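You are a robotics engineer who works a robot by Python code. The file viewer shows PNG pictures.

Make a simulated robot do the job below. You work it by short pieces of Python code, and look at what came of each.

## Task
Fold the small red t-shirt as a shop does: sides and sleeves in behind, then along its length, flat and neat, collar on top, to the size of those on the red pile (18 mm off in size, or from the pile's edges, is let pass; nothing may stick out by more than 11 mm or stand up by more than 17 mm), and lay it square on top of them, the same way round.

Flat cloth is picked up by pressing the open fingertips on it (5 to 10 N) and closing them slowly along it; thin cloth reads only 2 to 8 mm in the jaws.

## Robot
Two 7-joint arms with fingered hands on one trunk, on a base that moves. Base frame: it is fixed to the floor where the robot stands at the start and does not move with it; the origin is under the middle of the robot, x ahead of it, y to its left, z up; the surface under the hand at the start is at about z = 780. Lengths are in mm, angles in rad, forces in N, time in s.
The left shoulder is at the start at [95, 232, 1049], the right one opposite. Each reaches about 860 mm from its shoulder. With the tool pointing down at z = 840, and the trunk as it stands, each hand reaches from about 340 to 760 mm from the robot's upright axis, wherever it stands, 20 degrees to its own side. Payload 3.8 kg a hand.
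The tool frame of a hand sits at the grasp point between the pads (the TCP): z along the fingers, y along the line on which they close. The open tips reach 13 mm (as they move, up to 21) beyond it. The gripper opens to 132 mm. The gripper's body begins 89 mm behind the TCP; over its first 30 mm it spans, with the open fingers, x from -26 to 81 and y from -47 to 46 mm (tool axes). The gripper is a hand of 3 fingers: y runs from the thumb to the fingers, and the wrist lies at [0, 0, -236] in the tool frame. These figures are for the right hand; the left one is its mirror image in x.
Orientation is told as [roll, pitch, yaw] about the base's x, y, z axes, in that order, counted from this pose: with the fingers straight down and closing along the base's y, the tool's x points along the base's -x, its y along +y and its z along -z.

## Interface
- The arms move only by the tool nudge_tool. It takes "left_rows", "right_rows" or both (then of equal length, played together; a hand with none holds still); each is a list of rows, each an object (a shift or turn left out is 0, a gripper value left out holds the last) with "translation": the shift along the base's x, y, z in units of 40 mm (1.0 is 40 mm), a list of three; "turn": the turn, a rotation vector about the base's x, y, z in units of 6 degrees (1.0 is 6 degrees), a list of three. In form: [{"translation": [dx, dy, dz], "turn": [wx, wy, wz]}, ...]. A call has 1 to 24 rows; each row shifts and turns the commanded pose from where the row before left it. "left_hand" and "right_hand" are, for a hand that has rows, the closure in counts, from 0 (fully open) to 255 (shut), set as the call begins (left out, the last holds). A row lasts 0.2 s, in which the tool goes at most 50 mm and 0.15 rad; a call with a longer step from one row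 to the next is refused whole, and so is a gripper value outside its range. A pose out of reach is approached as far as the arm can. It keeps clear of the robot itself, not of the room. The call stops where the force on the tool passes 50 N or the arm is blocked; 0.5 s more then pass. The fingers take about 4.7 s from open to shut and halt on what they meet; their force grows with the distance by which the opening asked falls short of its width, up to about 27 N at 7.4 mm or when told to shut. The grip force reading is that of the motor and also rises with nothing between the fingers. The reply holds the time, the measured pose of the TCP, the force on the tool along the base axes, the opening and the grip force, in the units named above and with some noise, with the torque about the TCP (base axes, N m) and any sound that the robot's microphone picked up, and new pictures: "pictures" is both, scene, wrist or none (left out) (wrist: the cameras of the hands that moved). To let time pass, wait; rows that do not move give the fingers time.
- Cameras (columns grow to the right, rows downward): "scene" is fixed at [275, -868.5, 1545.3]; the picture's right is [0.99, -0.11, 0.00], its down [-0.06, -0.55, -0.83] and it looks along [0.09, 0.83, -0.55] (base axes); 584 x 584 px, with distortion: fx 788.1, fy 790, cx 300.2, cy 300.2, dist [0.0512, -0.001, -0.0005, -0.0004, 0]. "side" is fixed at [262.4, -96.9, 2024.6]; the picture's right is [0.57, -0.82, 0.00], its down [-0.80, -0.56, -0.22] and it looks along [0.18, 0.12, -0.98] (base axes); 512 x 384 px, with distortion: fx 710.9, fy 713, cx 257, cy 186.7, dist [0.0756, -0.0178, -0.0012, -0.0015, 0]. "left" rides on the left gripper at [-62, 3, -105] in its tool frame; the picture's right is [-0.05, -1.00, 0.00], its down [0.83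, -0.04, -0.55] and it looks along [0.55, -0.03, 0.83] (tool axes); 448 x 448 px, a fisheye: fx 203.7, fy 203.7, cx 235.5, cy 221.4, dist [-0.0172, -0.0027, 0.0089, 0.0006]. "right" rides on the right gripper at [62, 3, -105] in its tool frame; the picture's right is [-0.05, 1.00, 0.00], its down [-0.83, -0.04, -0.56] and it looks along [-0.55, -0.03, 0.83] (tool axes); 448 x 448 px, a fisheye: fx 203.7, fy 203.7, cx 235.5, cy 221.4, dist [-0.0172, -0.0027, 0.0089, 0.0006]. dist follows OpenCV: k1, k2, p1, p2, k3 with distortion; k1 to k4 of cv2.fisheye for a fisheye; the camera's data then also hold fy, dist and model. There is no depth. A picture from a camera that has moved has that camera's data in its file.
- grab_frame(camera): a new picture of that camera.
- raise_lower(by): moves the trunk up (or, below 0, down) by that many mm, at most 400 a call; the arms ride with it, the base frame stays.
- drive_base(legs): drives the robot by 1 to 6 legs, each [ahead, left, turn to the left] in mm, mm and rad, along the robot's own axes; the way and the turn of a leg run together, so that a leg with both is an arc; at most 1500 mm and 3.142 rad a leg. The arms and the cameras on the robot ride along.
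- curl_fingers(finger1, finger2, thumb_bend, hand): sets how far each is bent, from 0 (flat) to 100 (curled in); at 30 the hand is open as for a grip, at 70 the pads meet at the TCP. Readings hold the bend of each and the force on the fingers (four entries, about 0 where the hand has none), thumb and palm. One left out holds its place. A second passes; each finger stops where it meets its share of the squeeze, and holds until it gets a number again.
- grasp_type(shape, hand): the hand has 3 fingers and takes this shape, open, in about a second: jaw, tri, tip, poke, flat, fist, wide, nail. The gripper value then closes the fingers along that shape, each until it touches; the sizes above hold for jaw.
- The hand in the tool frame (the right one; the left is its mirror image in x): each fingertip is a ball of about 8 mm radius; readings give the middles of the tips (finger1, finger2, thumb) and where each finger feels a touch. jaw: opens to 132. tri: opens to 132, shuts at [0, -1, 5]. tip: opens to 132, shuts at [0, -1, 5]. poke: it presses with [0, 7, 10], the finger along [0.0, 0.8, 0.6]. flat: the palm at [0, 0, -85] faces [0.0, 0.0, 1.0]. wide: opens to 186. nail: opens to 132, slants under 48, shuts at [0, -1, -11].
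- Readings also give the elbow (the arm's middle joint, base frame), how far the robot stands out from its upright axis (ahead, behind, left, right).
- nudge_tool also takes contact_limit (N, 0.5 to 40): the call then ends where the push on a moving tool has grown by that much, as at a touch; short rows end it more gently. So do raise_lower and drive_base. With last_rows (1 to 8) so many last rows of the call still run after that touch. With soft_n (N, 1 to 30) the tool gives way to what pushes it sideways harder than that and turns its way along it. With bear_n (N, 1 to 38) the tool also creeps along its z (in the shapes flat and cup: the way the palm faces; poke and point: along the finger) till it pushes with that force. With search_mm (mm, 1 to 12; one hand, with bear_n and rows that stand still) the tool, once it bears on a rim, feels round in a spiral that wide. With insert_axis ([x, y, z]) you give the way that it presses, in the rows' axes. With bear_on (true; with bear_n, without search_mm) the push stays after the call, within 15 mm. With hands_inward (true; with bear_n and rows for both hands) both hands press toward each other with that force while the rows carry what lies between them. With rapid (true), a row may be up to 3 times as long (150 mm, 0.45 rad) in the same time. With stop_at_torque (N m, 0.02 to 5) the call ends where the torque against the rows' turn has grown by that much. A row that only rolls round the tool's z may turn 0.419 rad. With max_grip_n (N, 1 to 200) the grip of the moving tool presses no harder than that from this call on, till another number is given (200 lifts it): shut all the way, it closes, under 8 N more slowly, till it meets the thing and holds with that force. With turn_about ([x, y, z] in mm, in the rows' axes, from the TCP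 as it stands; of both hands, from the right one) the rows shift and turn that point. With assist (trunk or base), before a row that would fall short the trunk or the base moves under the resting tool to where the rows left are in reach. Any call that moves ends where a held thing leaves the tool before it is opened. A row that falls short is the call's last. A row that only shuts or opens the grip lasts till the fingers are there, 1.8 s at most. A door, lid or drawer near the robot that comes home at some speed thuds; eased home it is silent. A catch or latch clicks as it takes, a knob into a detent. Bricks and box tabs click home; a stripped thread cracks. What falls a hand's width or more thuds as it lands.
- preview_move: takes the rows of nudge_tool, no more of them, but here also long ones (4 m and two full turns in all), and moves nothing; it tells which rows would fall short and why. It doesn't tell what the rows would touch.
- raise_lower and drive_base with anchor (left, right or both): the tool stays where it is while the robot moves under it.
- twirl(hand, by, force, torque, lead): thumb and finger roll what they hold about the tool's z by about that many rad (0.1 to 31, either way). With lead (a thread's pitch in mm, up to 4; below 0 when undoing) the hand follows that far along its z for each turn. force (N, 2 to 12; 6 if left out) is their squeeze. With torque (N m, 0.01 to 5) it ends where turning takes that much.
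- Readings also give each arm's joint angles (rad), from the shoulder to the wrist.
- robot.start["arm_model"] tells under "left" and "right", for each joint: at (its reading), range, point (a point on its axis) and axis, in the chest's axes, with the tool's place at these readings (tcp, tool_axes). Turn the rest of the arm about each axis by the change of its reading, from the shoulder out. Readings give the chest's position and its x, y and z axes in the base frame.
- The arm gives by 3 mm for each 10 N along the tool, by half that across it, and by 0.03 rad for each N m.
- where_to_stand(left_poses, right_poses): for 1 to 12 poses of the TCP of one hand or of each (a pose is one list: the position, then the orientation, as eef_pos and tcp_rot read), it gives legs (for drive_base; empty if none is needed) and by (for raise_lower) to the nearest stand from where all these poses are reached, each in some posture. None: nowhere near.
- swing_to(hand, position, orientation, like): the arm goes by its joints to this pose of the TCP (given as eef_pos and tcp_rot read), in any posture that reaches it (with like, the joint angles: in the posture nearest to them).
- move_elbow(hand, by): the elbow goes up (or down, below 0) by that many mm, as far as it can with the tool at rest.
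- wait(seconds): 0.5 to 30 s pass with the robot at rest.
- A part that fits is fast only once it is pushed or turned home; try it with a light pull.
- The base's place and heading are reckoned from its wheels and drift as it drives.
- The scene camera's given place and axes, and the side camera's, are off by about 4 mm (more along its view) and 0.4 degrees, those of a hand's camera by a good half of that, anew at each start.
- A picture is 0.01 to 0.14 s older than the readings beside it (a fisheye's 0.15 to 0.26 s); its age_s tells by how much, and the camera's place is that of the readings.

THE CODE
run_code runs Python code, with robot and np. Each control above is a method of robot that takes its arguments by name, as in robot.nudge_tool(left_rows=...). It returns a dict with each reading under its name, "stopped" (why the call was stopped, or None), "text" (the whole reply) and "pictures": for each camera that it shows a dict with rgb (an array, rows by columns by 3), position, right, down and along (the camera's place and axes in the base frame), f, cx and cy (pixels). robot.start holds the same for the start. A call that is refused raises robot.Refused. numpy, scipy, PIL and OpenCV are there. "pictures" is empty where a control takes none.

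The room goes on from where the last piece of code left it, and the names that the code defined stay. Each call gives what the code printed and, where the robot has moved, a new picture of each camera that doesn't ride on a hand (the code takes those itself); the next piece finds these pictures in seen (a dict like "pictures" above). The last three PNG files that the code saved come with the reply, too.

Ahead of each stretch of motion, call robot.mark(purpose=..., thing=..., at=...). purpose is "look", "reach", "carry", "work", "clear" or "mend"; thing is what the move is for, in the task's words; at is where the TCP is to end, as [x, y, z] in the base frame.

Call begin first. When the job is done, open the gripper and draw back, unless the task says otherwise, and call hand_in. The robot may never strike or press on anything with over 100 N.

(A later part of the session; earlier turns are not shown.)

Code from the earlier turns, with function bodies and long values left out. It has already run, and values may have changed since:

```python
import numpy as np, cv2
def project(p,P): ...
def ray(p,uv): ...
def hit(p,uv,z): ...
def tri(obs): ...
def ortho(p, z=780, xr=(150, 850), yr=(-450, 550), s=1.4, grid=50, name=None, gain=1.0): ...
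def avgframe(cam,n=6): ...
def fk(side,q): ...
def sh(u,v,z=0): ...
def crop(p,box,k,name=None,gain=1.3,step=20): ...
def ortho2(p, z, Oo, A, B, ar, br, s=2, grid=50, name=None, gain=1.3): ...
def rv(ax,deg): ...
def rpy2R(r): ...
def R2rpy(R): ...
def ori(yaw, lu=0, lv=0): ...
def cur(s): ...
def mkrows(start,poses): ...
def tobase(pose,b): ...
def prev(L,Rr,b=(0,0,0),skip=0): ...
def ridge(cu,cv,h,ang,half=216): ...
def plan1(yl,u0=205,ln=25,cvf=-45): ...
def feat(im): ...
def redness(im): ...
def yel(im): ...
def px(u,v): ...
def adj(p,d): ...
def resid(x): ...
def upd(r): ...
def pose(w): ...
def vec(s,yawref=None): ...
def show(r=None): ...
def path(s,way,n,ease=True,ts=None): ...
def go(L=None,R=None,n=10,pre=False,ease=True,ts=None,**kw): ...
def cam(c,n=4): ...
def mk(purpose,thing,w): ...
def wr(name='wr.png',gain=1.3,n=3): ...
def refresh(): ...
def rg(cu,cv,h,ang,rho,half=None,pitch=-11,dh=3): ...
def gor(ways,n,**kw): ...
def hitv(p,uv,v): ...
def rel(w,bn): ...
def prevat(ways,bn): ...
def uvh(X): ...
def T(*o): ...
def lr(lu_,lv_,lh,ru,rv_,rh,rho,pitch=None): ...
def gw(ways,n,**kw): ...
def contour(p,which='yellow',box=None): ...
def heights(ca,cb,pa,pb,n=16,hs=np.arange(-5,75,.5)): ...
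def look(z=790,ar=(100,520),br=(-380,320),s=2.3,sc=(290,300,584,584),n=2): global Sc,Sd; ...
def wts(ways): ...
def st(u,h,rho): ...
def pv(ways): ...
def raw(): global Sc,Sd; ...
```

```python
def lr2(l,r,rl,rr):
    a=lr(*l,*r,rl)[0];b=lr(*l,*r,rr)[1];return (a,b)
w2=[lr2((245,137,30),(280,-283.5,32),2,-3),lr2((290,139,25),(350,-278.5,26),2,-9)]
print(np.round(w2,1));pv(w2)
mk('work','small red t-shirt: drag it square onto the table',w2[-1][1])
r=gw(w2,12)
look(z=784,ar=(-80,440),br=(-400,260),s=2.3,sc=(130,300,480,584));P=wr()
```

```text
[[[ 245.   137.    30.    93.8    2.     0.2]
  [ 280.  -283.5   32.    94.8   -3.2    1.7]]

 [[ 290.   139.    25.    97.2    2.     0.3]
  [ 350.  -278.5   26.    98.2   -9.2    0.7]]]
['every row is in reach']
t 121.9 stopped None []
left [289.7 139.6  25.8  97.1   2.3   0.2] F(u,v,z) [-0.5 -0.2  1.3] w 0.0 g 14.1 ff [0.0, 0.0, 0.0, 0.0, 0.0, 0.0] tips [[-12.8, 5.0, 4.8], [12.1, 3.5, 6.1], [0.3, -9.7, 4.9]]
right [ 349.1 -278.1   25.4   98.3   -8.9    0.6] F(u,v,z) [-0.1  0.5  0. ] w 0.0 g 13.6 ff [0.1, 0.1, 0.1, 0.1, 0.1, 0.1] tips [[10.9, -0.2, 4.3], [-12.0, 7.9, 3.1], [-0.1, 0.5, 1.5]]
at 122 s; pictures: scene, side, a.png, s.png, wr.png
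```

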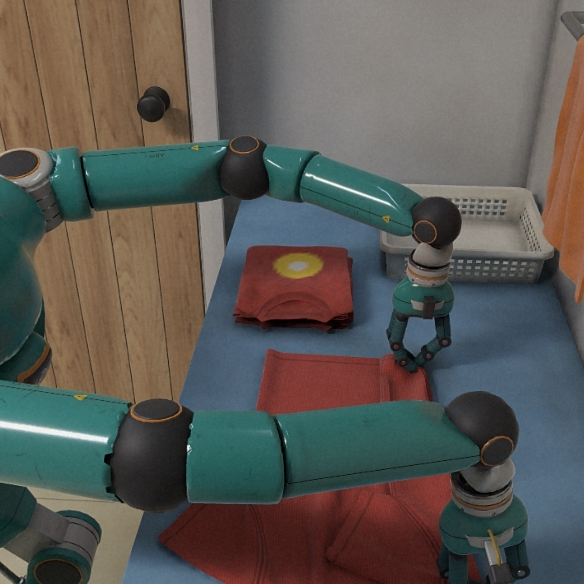

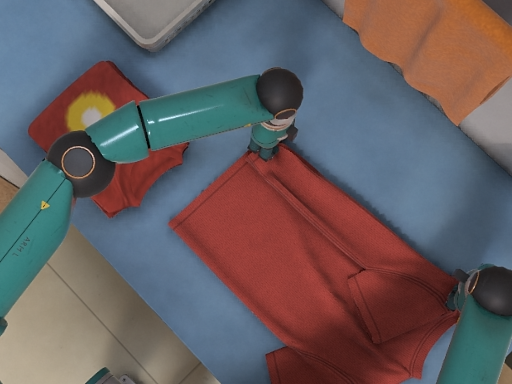

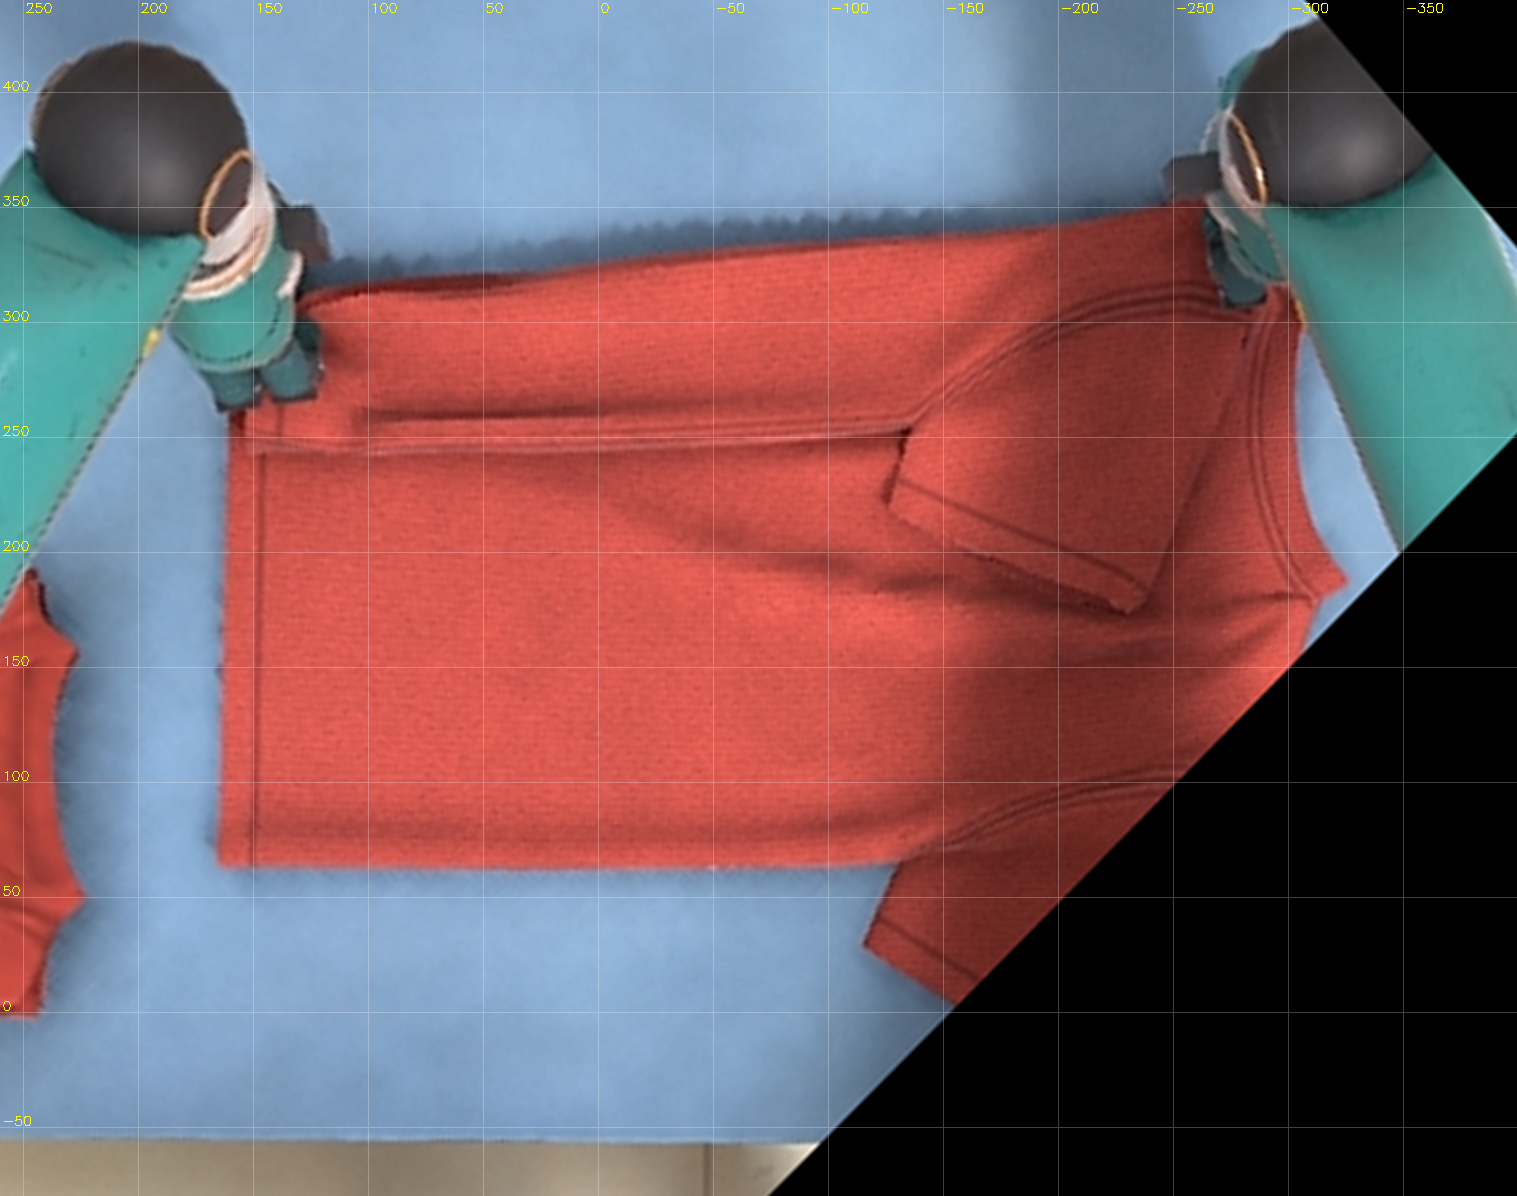

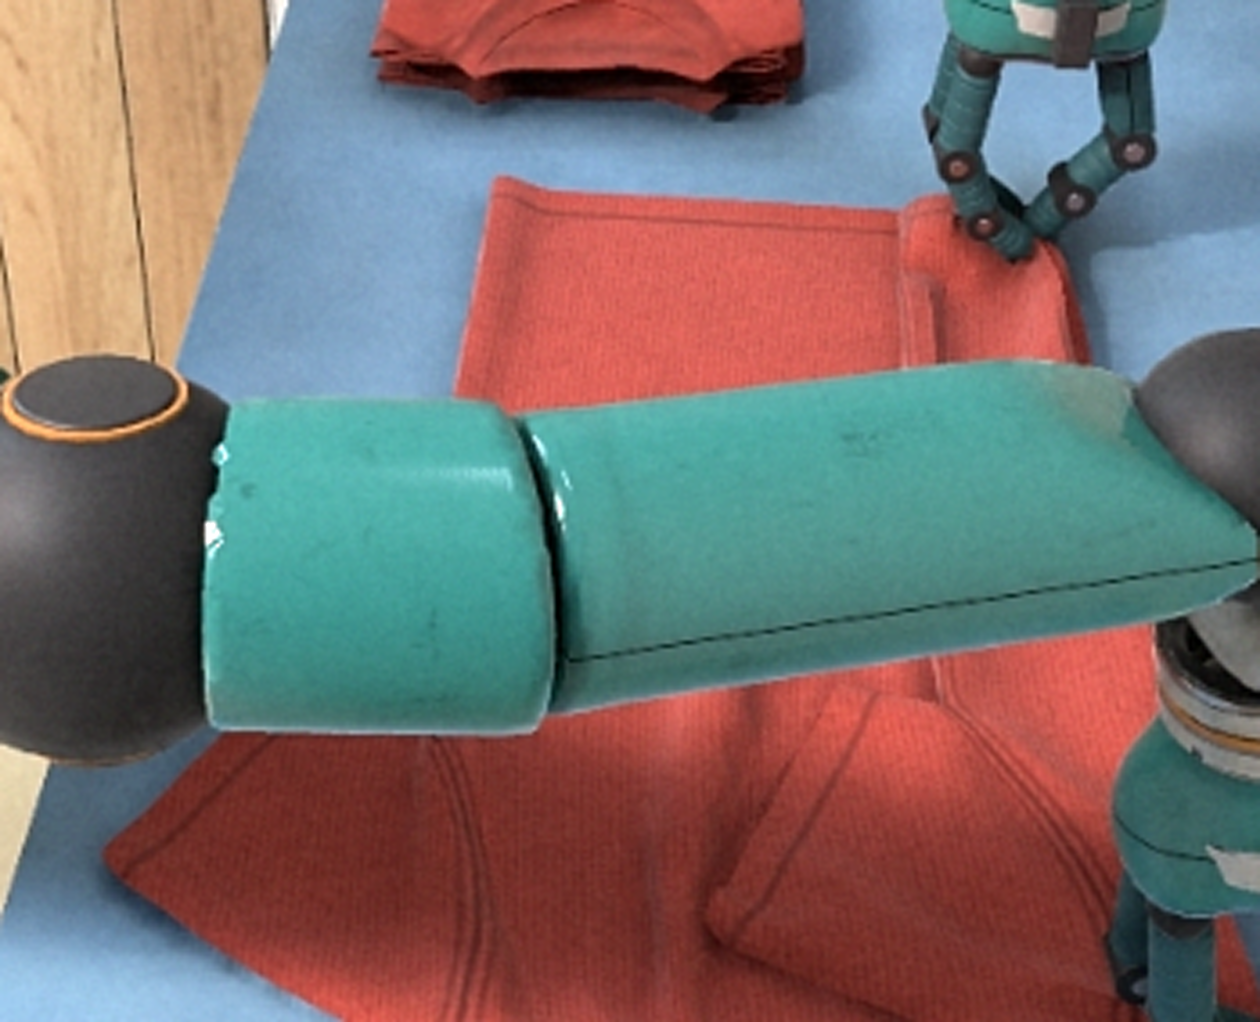

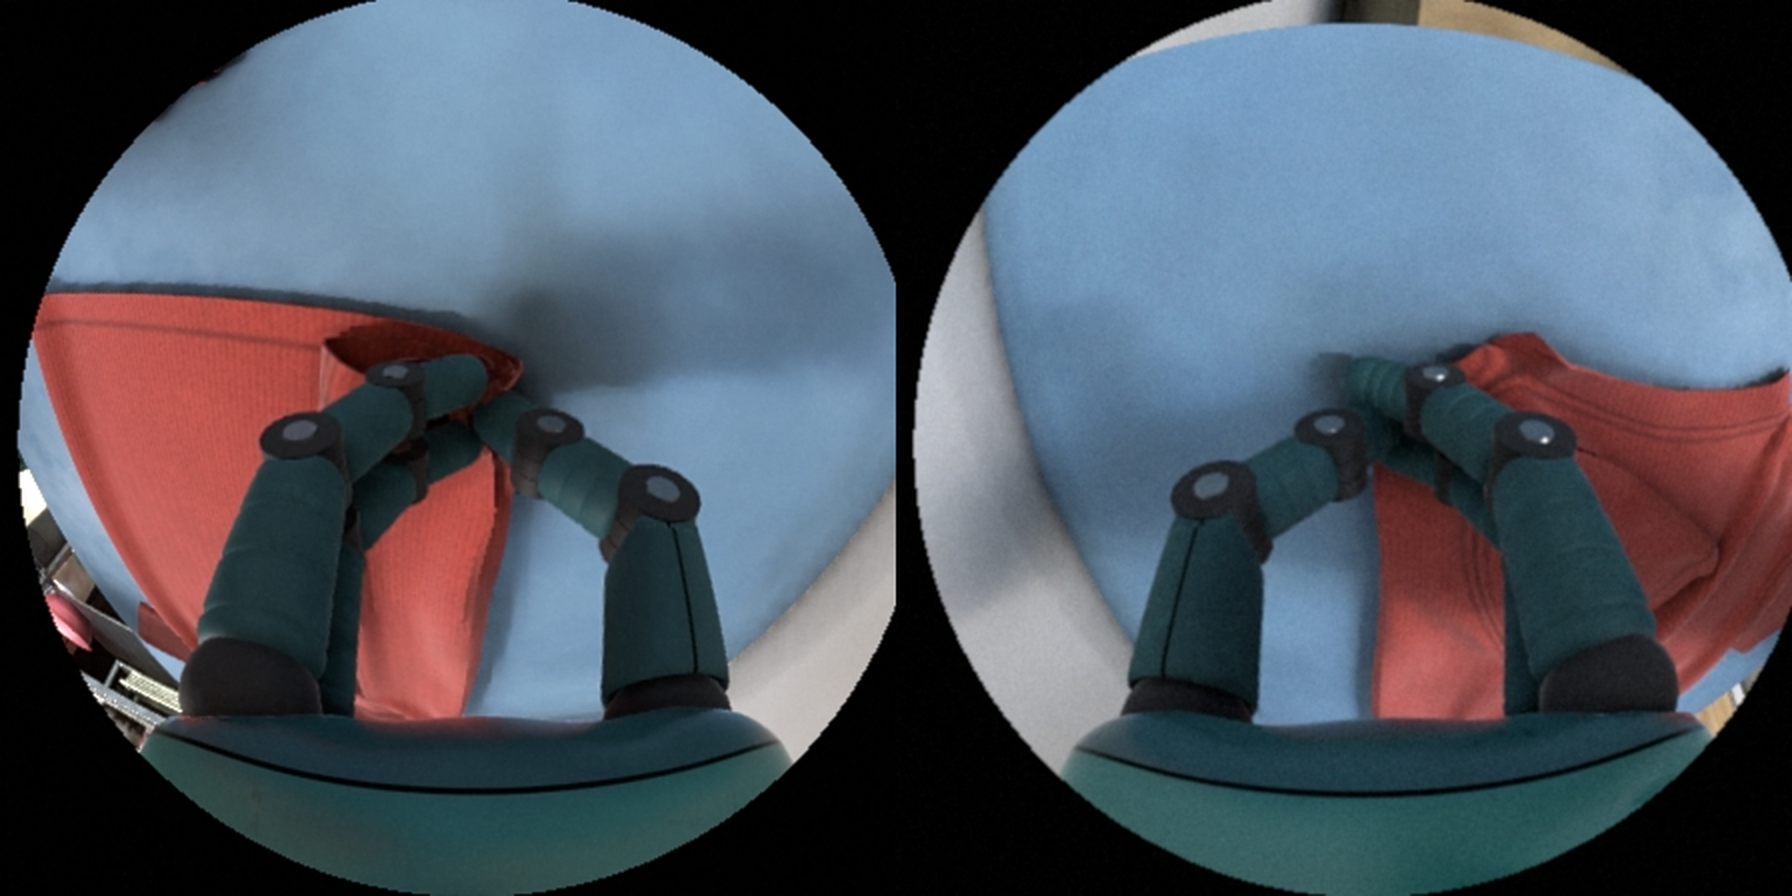

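```python
Lw=(312,141,27,96,-3,0);Rw=(352,-278,31,98,-9,1)
mk('clear','small red t-shirt: let go of the first fold',Lw)
r=go([Lw],[Rw],9,ease=False,left_hand=167,right_hand=203)
look(z=786,ar=(130,440),br=(-400,260),s=2.3,sc=(330,300,500,440));P=wr()
```

```text
t 124.0 stopped None []
left [312.6 140.   25.9  96.   -3.    0.2] F(u,v,z) [-0.2  0.2  0.3] w 45.1 g 0.1 ff [0.0, 0.0, 0.0, 0.0, 0.0, 0.0] tips [[-12.3, 31.2, 4.7], [12.4, 30.1, 4.6], [0.0, -31.3, 3.4]]
right [ 352.6 -278.8   31.1   98.3   -9.     1. ] F(u,v,z) [ 0.4  0.4 -0.4] w 26.2 g 0.1 ff [0.1, 0.0, 0.0, 0.1, 0.0, 0.0] tips [[12.2, 20.5, 5.9], [-12.3, 22.4, 5.7], [-0.4, -22.6, 4.3]]
at 124 s; pictures: scene, side, a.png, s.png, wr.png
```

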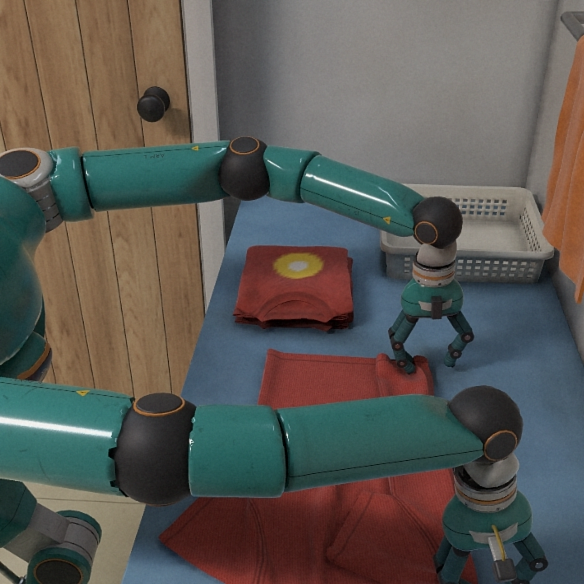

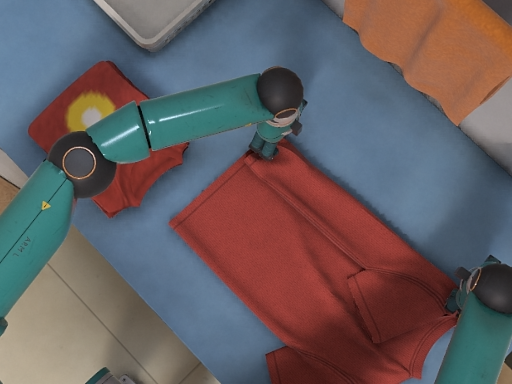

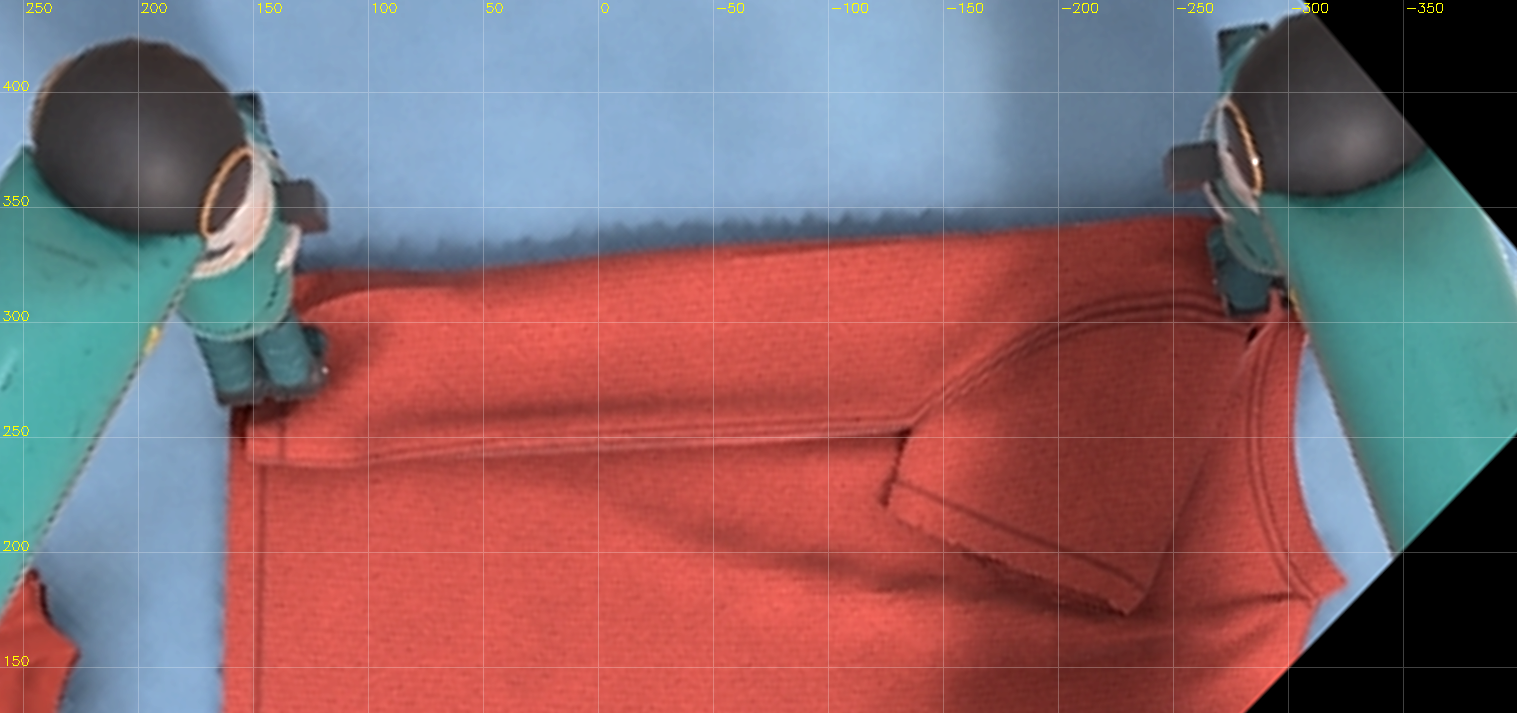

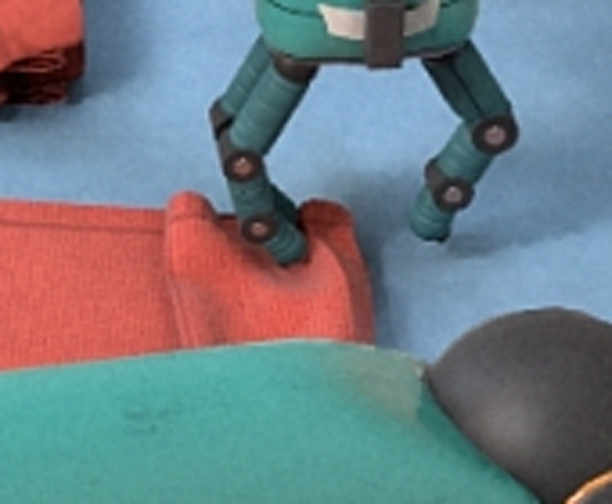

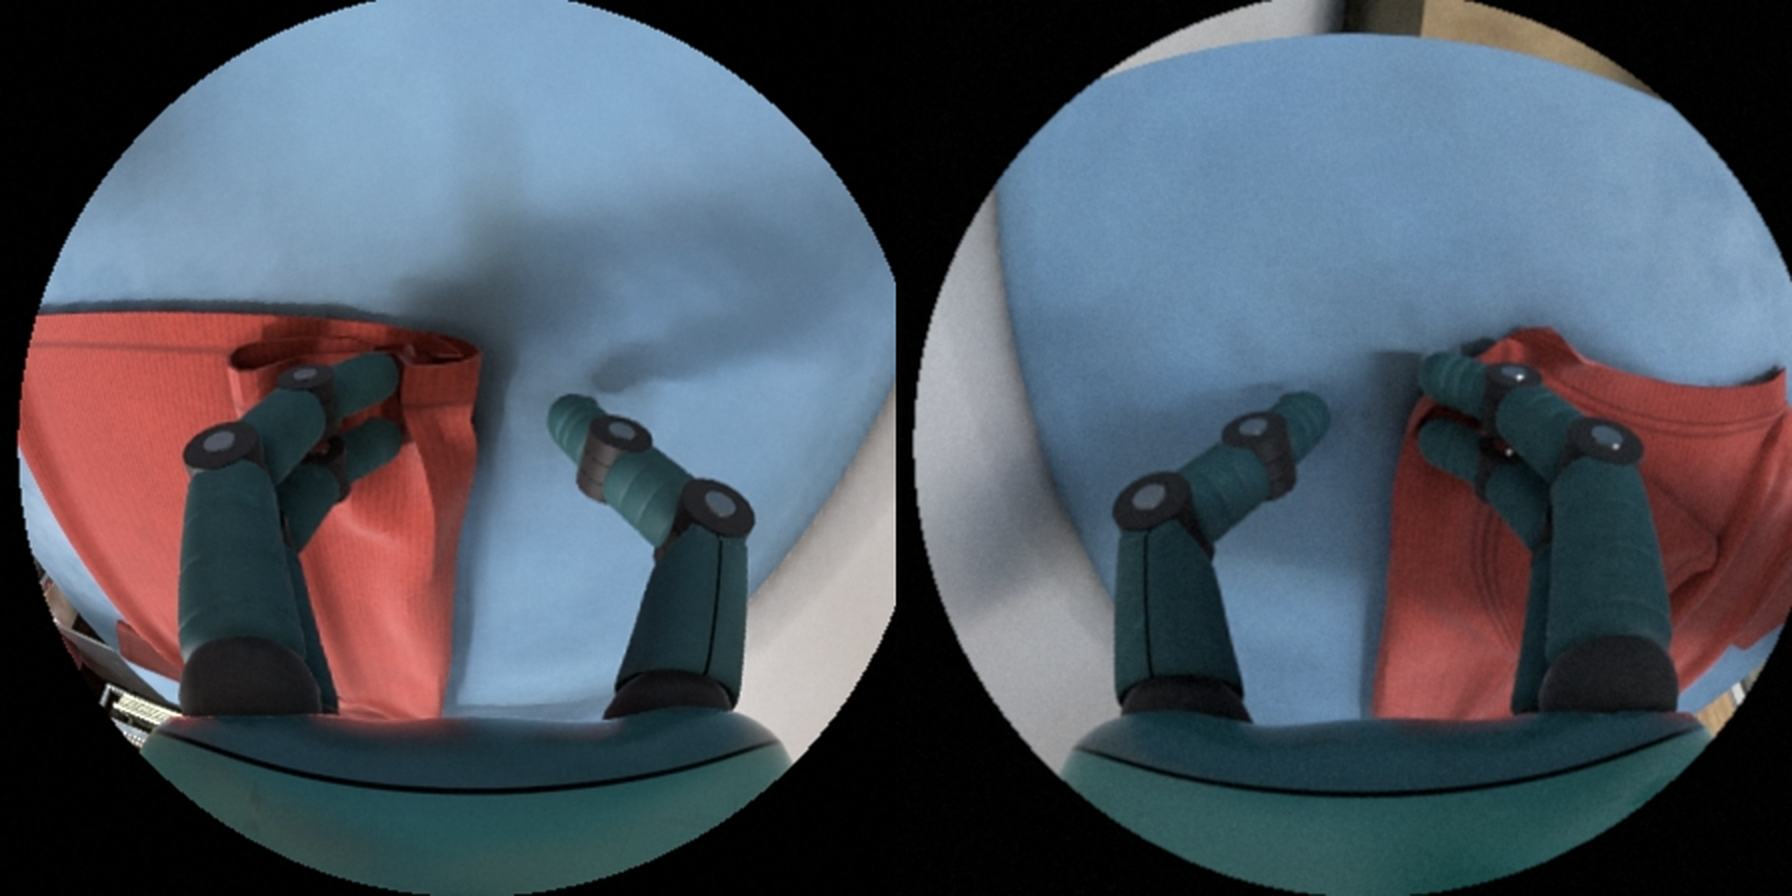

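```python
P={c:cam(c,6) for c in('left','right')}
crop(P['left'],(95,140,265,260),8,'a.png',gain=1.6,step=1000)
crop(P['right'],(220,140,448,300),6,'s.png',gain=1.9,step=1000)
```

```text
at 124 s; pictures: a.png, s.png
```

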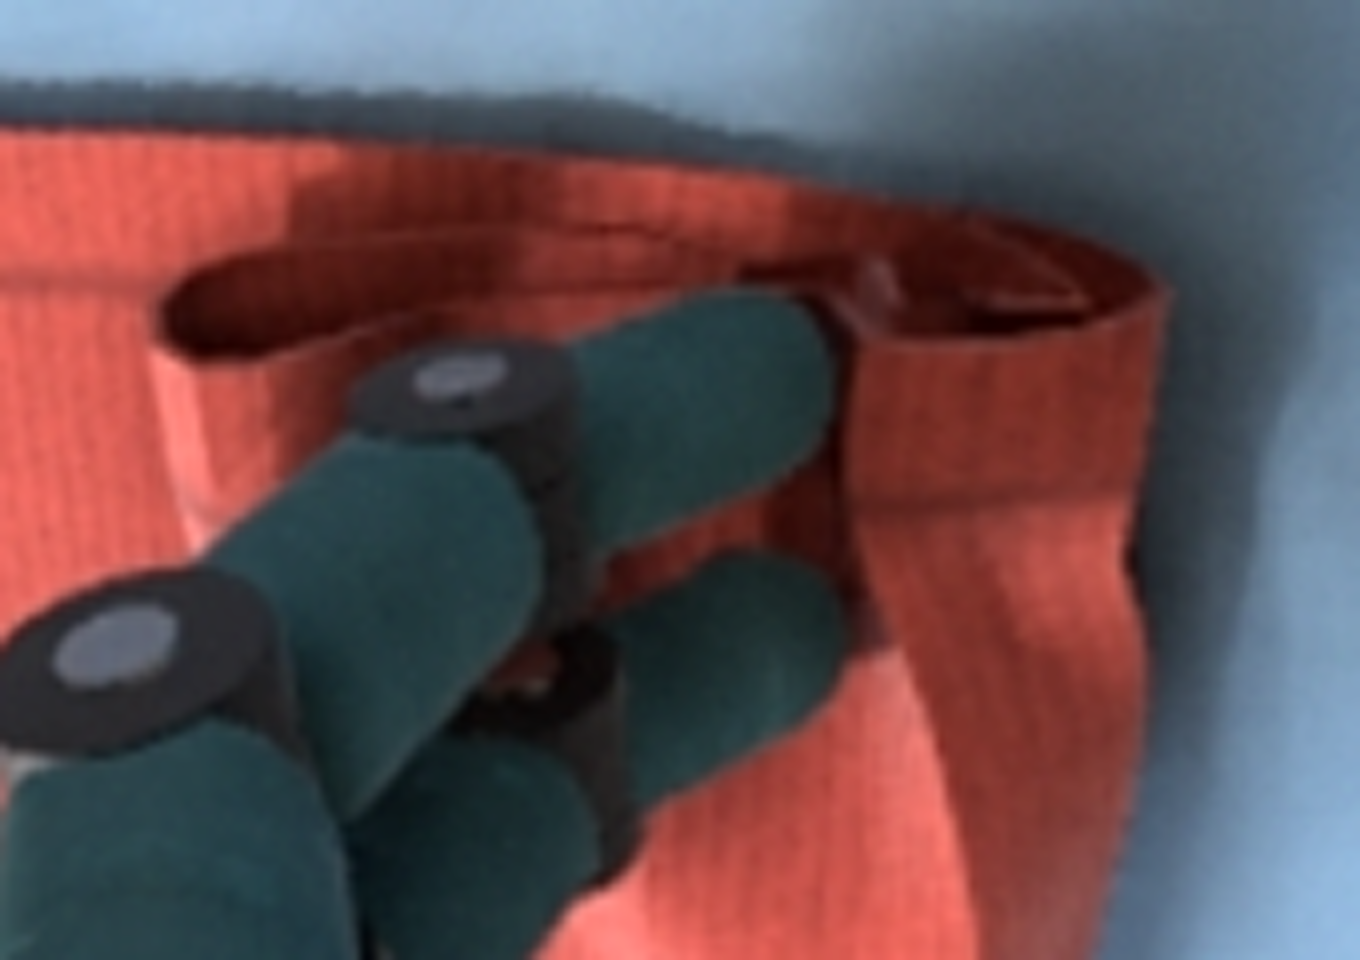

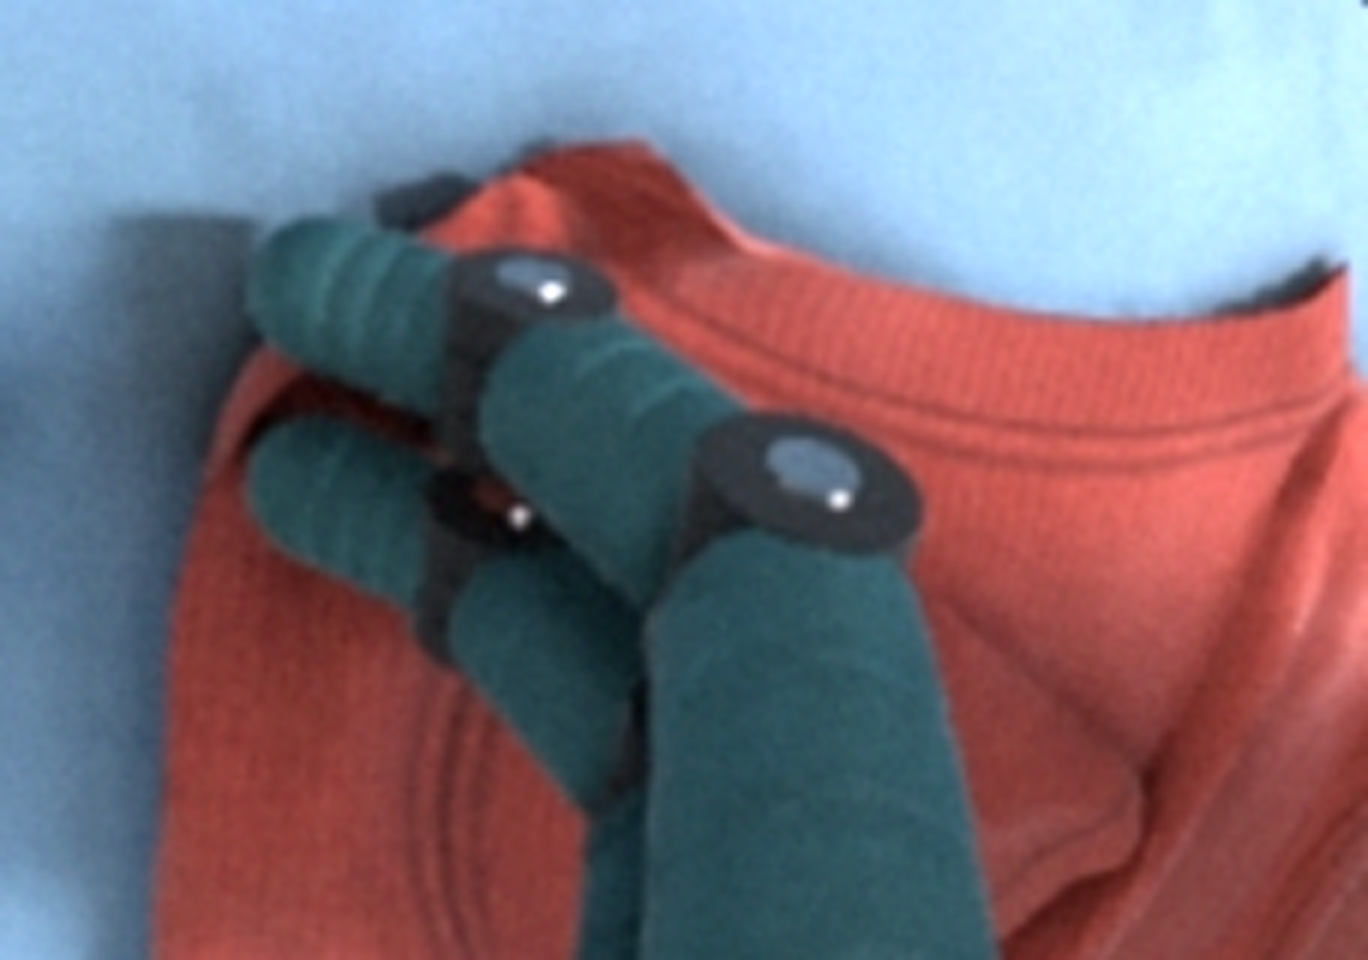

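```python
Lw=(346,142,28.5,94,-8,0);Rw=(330,-278,85,96,-7,1)
mk('work','small red t-shirt: sweep the first fold flat',Lw)
r=go([Lw],[(352,-278,55,98,-9,1),Rw],7)
look(z=786,ar=(130,440),br=(-400,260),s=2.3,sc=(330,300,500,440));P=wr()
```

```text
t 125.9 stopped None []
left [345.7 143.   29.   94.3  -8.    0.1] F(u,v,z) [-0.5  0.   0.8] w 45.5 g 0.0 ff [0.1, 0.0, 0.1, 0.0, 0.0, 0.0] tips [[-12.3, 31.2, 4.7], [11.7, 31.2, 5.3], [0.0, -31.3, 3.4]]
right [ 329.4 -277.9   85.5   95.7   -7.2    1.3] F(u,v,z) [ 0.2  0.2 -0.1] w 26.2 g 0.1 ff [0.0, 0.1, 0.1, 0.1, 0.0, 0.1] tips [[12.2, 21.9, 6.5], [-12.3, 22.4, 5.7], [-0.4, -22.6, 4.3]]
at 126 s; pictures: scene, side, a.png, s.png, wr.png
```

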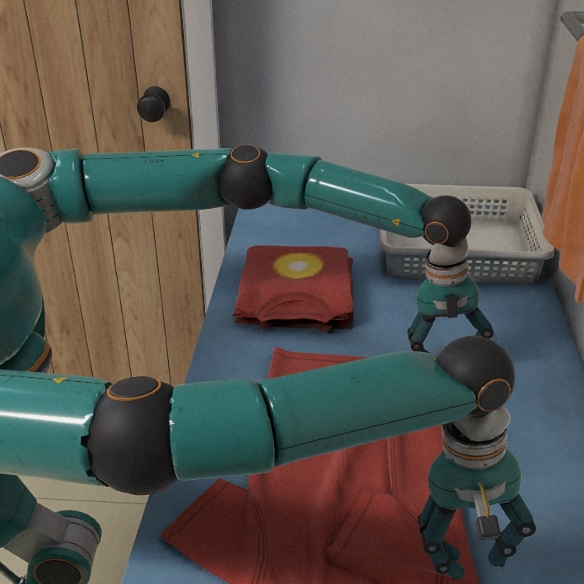

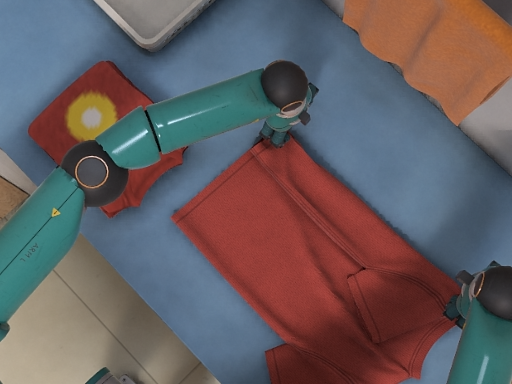

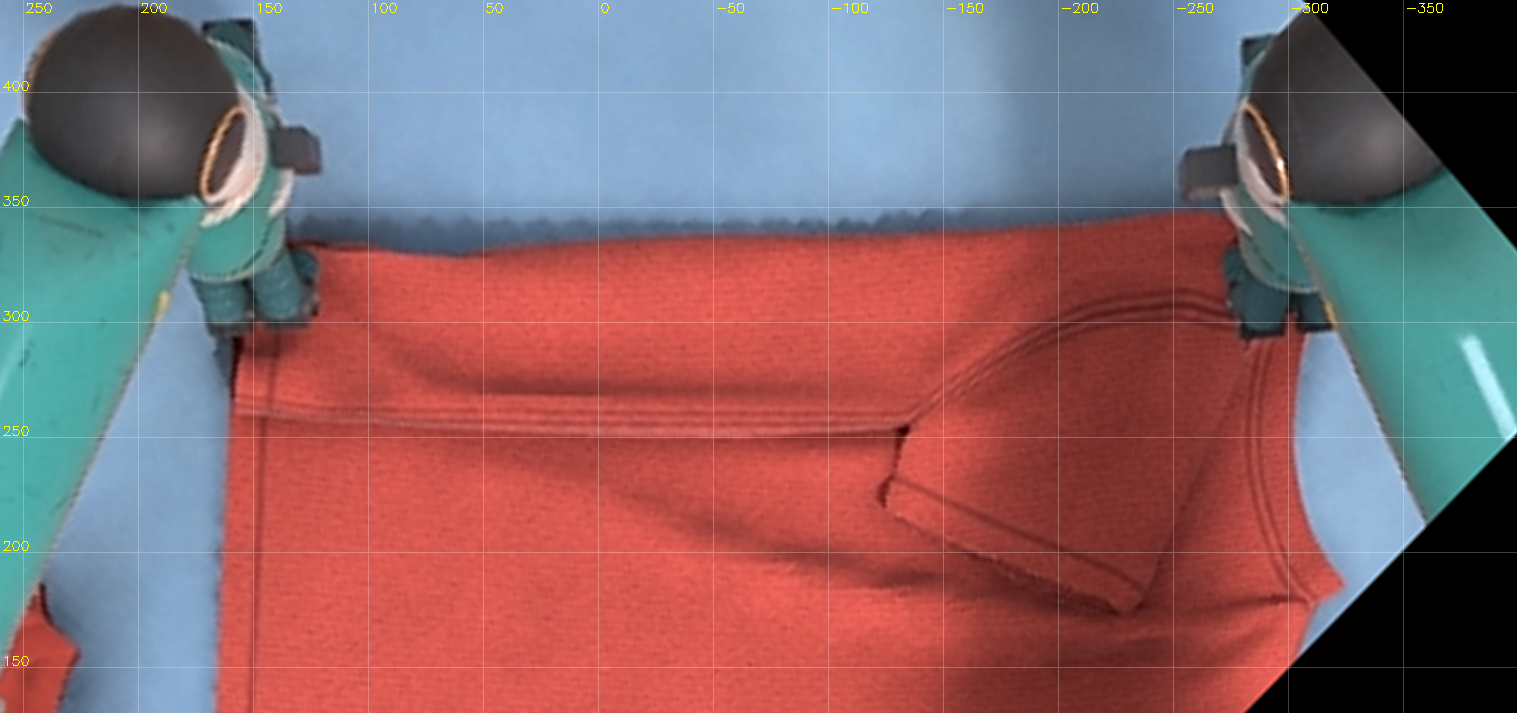

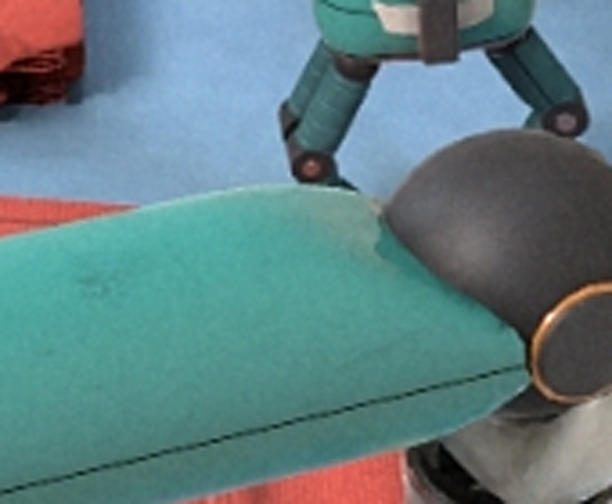

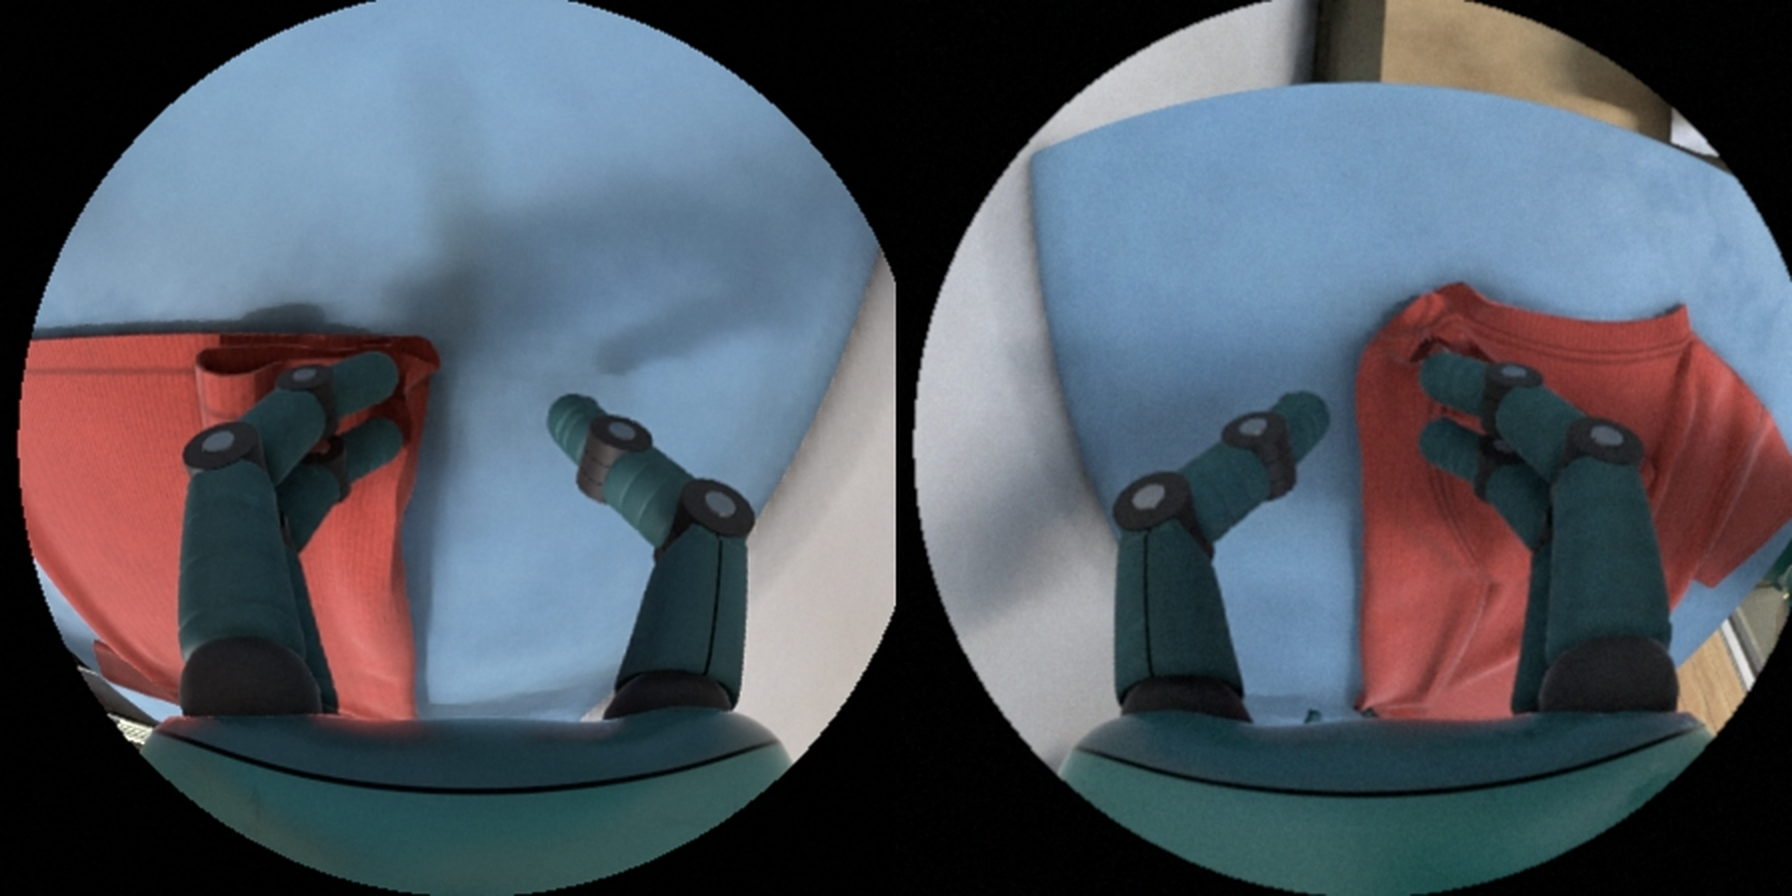

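```python
P={c:cam(c,6) for c in('left','right')}
crop(P['left'],(80,140,250,260),8,'l.png',gain=1.6,step=1000)
crop(P['right'],(200,120,448,320),5.5,'s.png',gain=1.9,step=1000)
look(z=785,ar=(-60,400),br=(-400,260),s=2.3,sc=None)
```

```text
at 126 s; pictures: l.png, s.png, a.png
```

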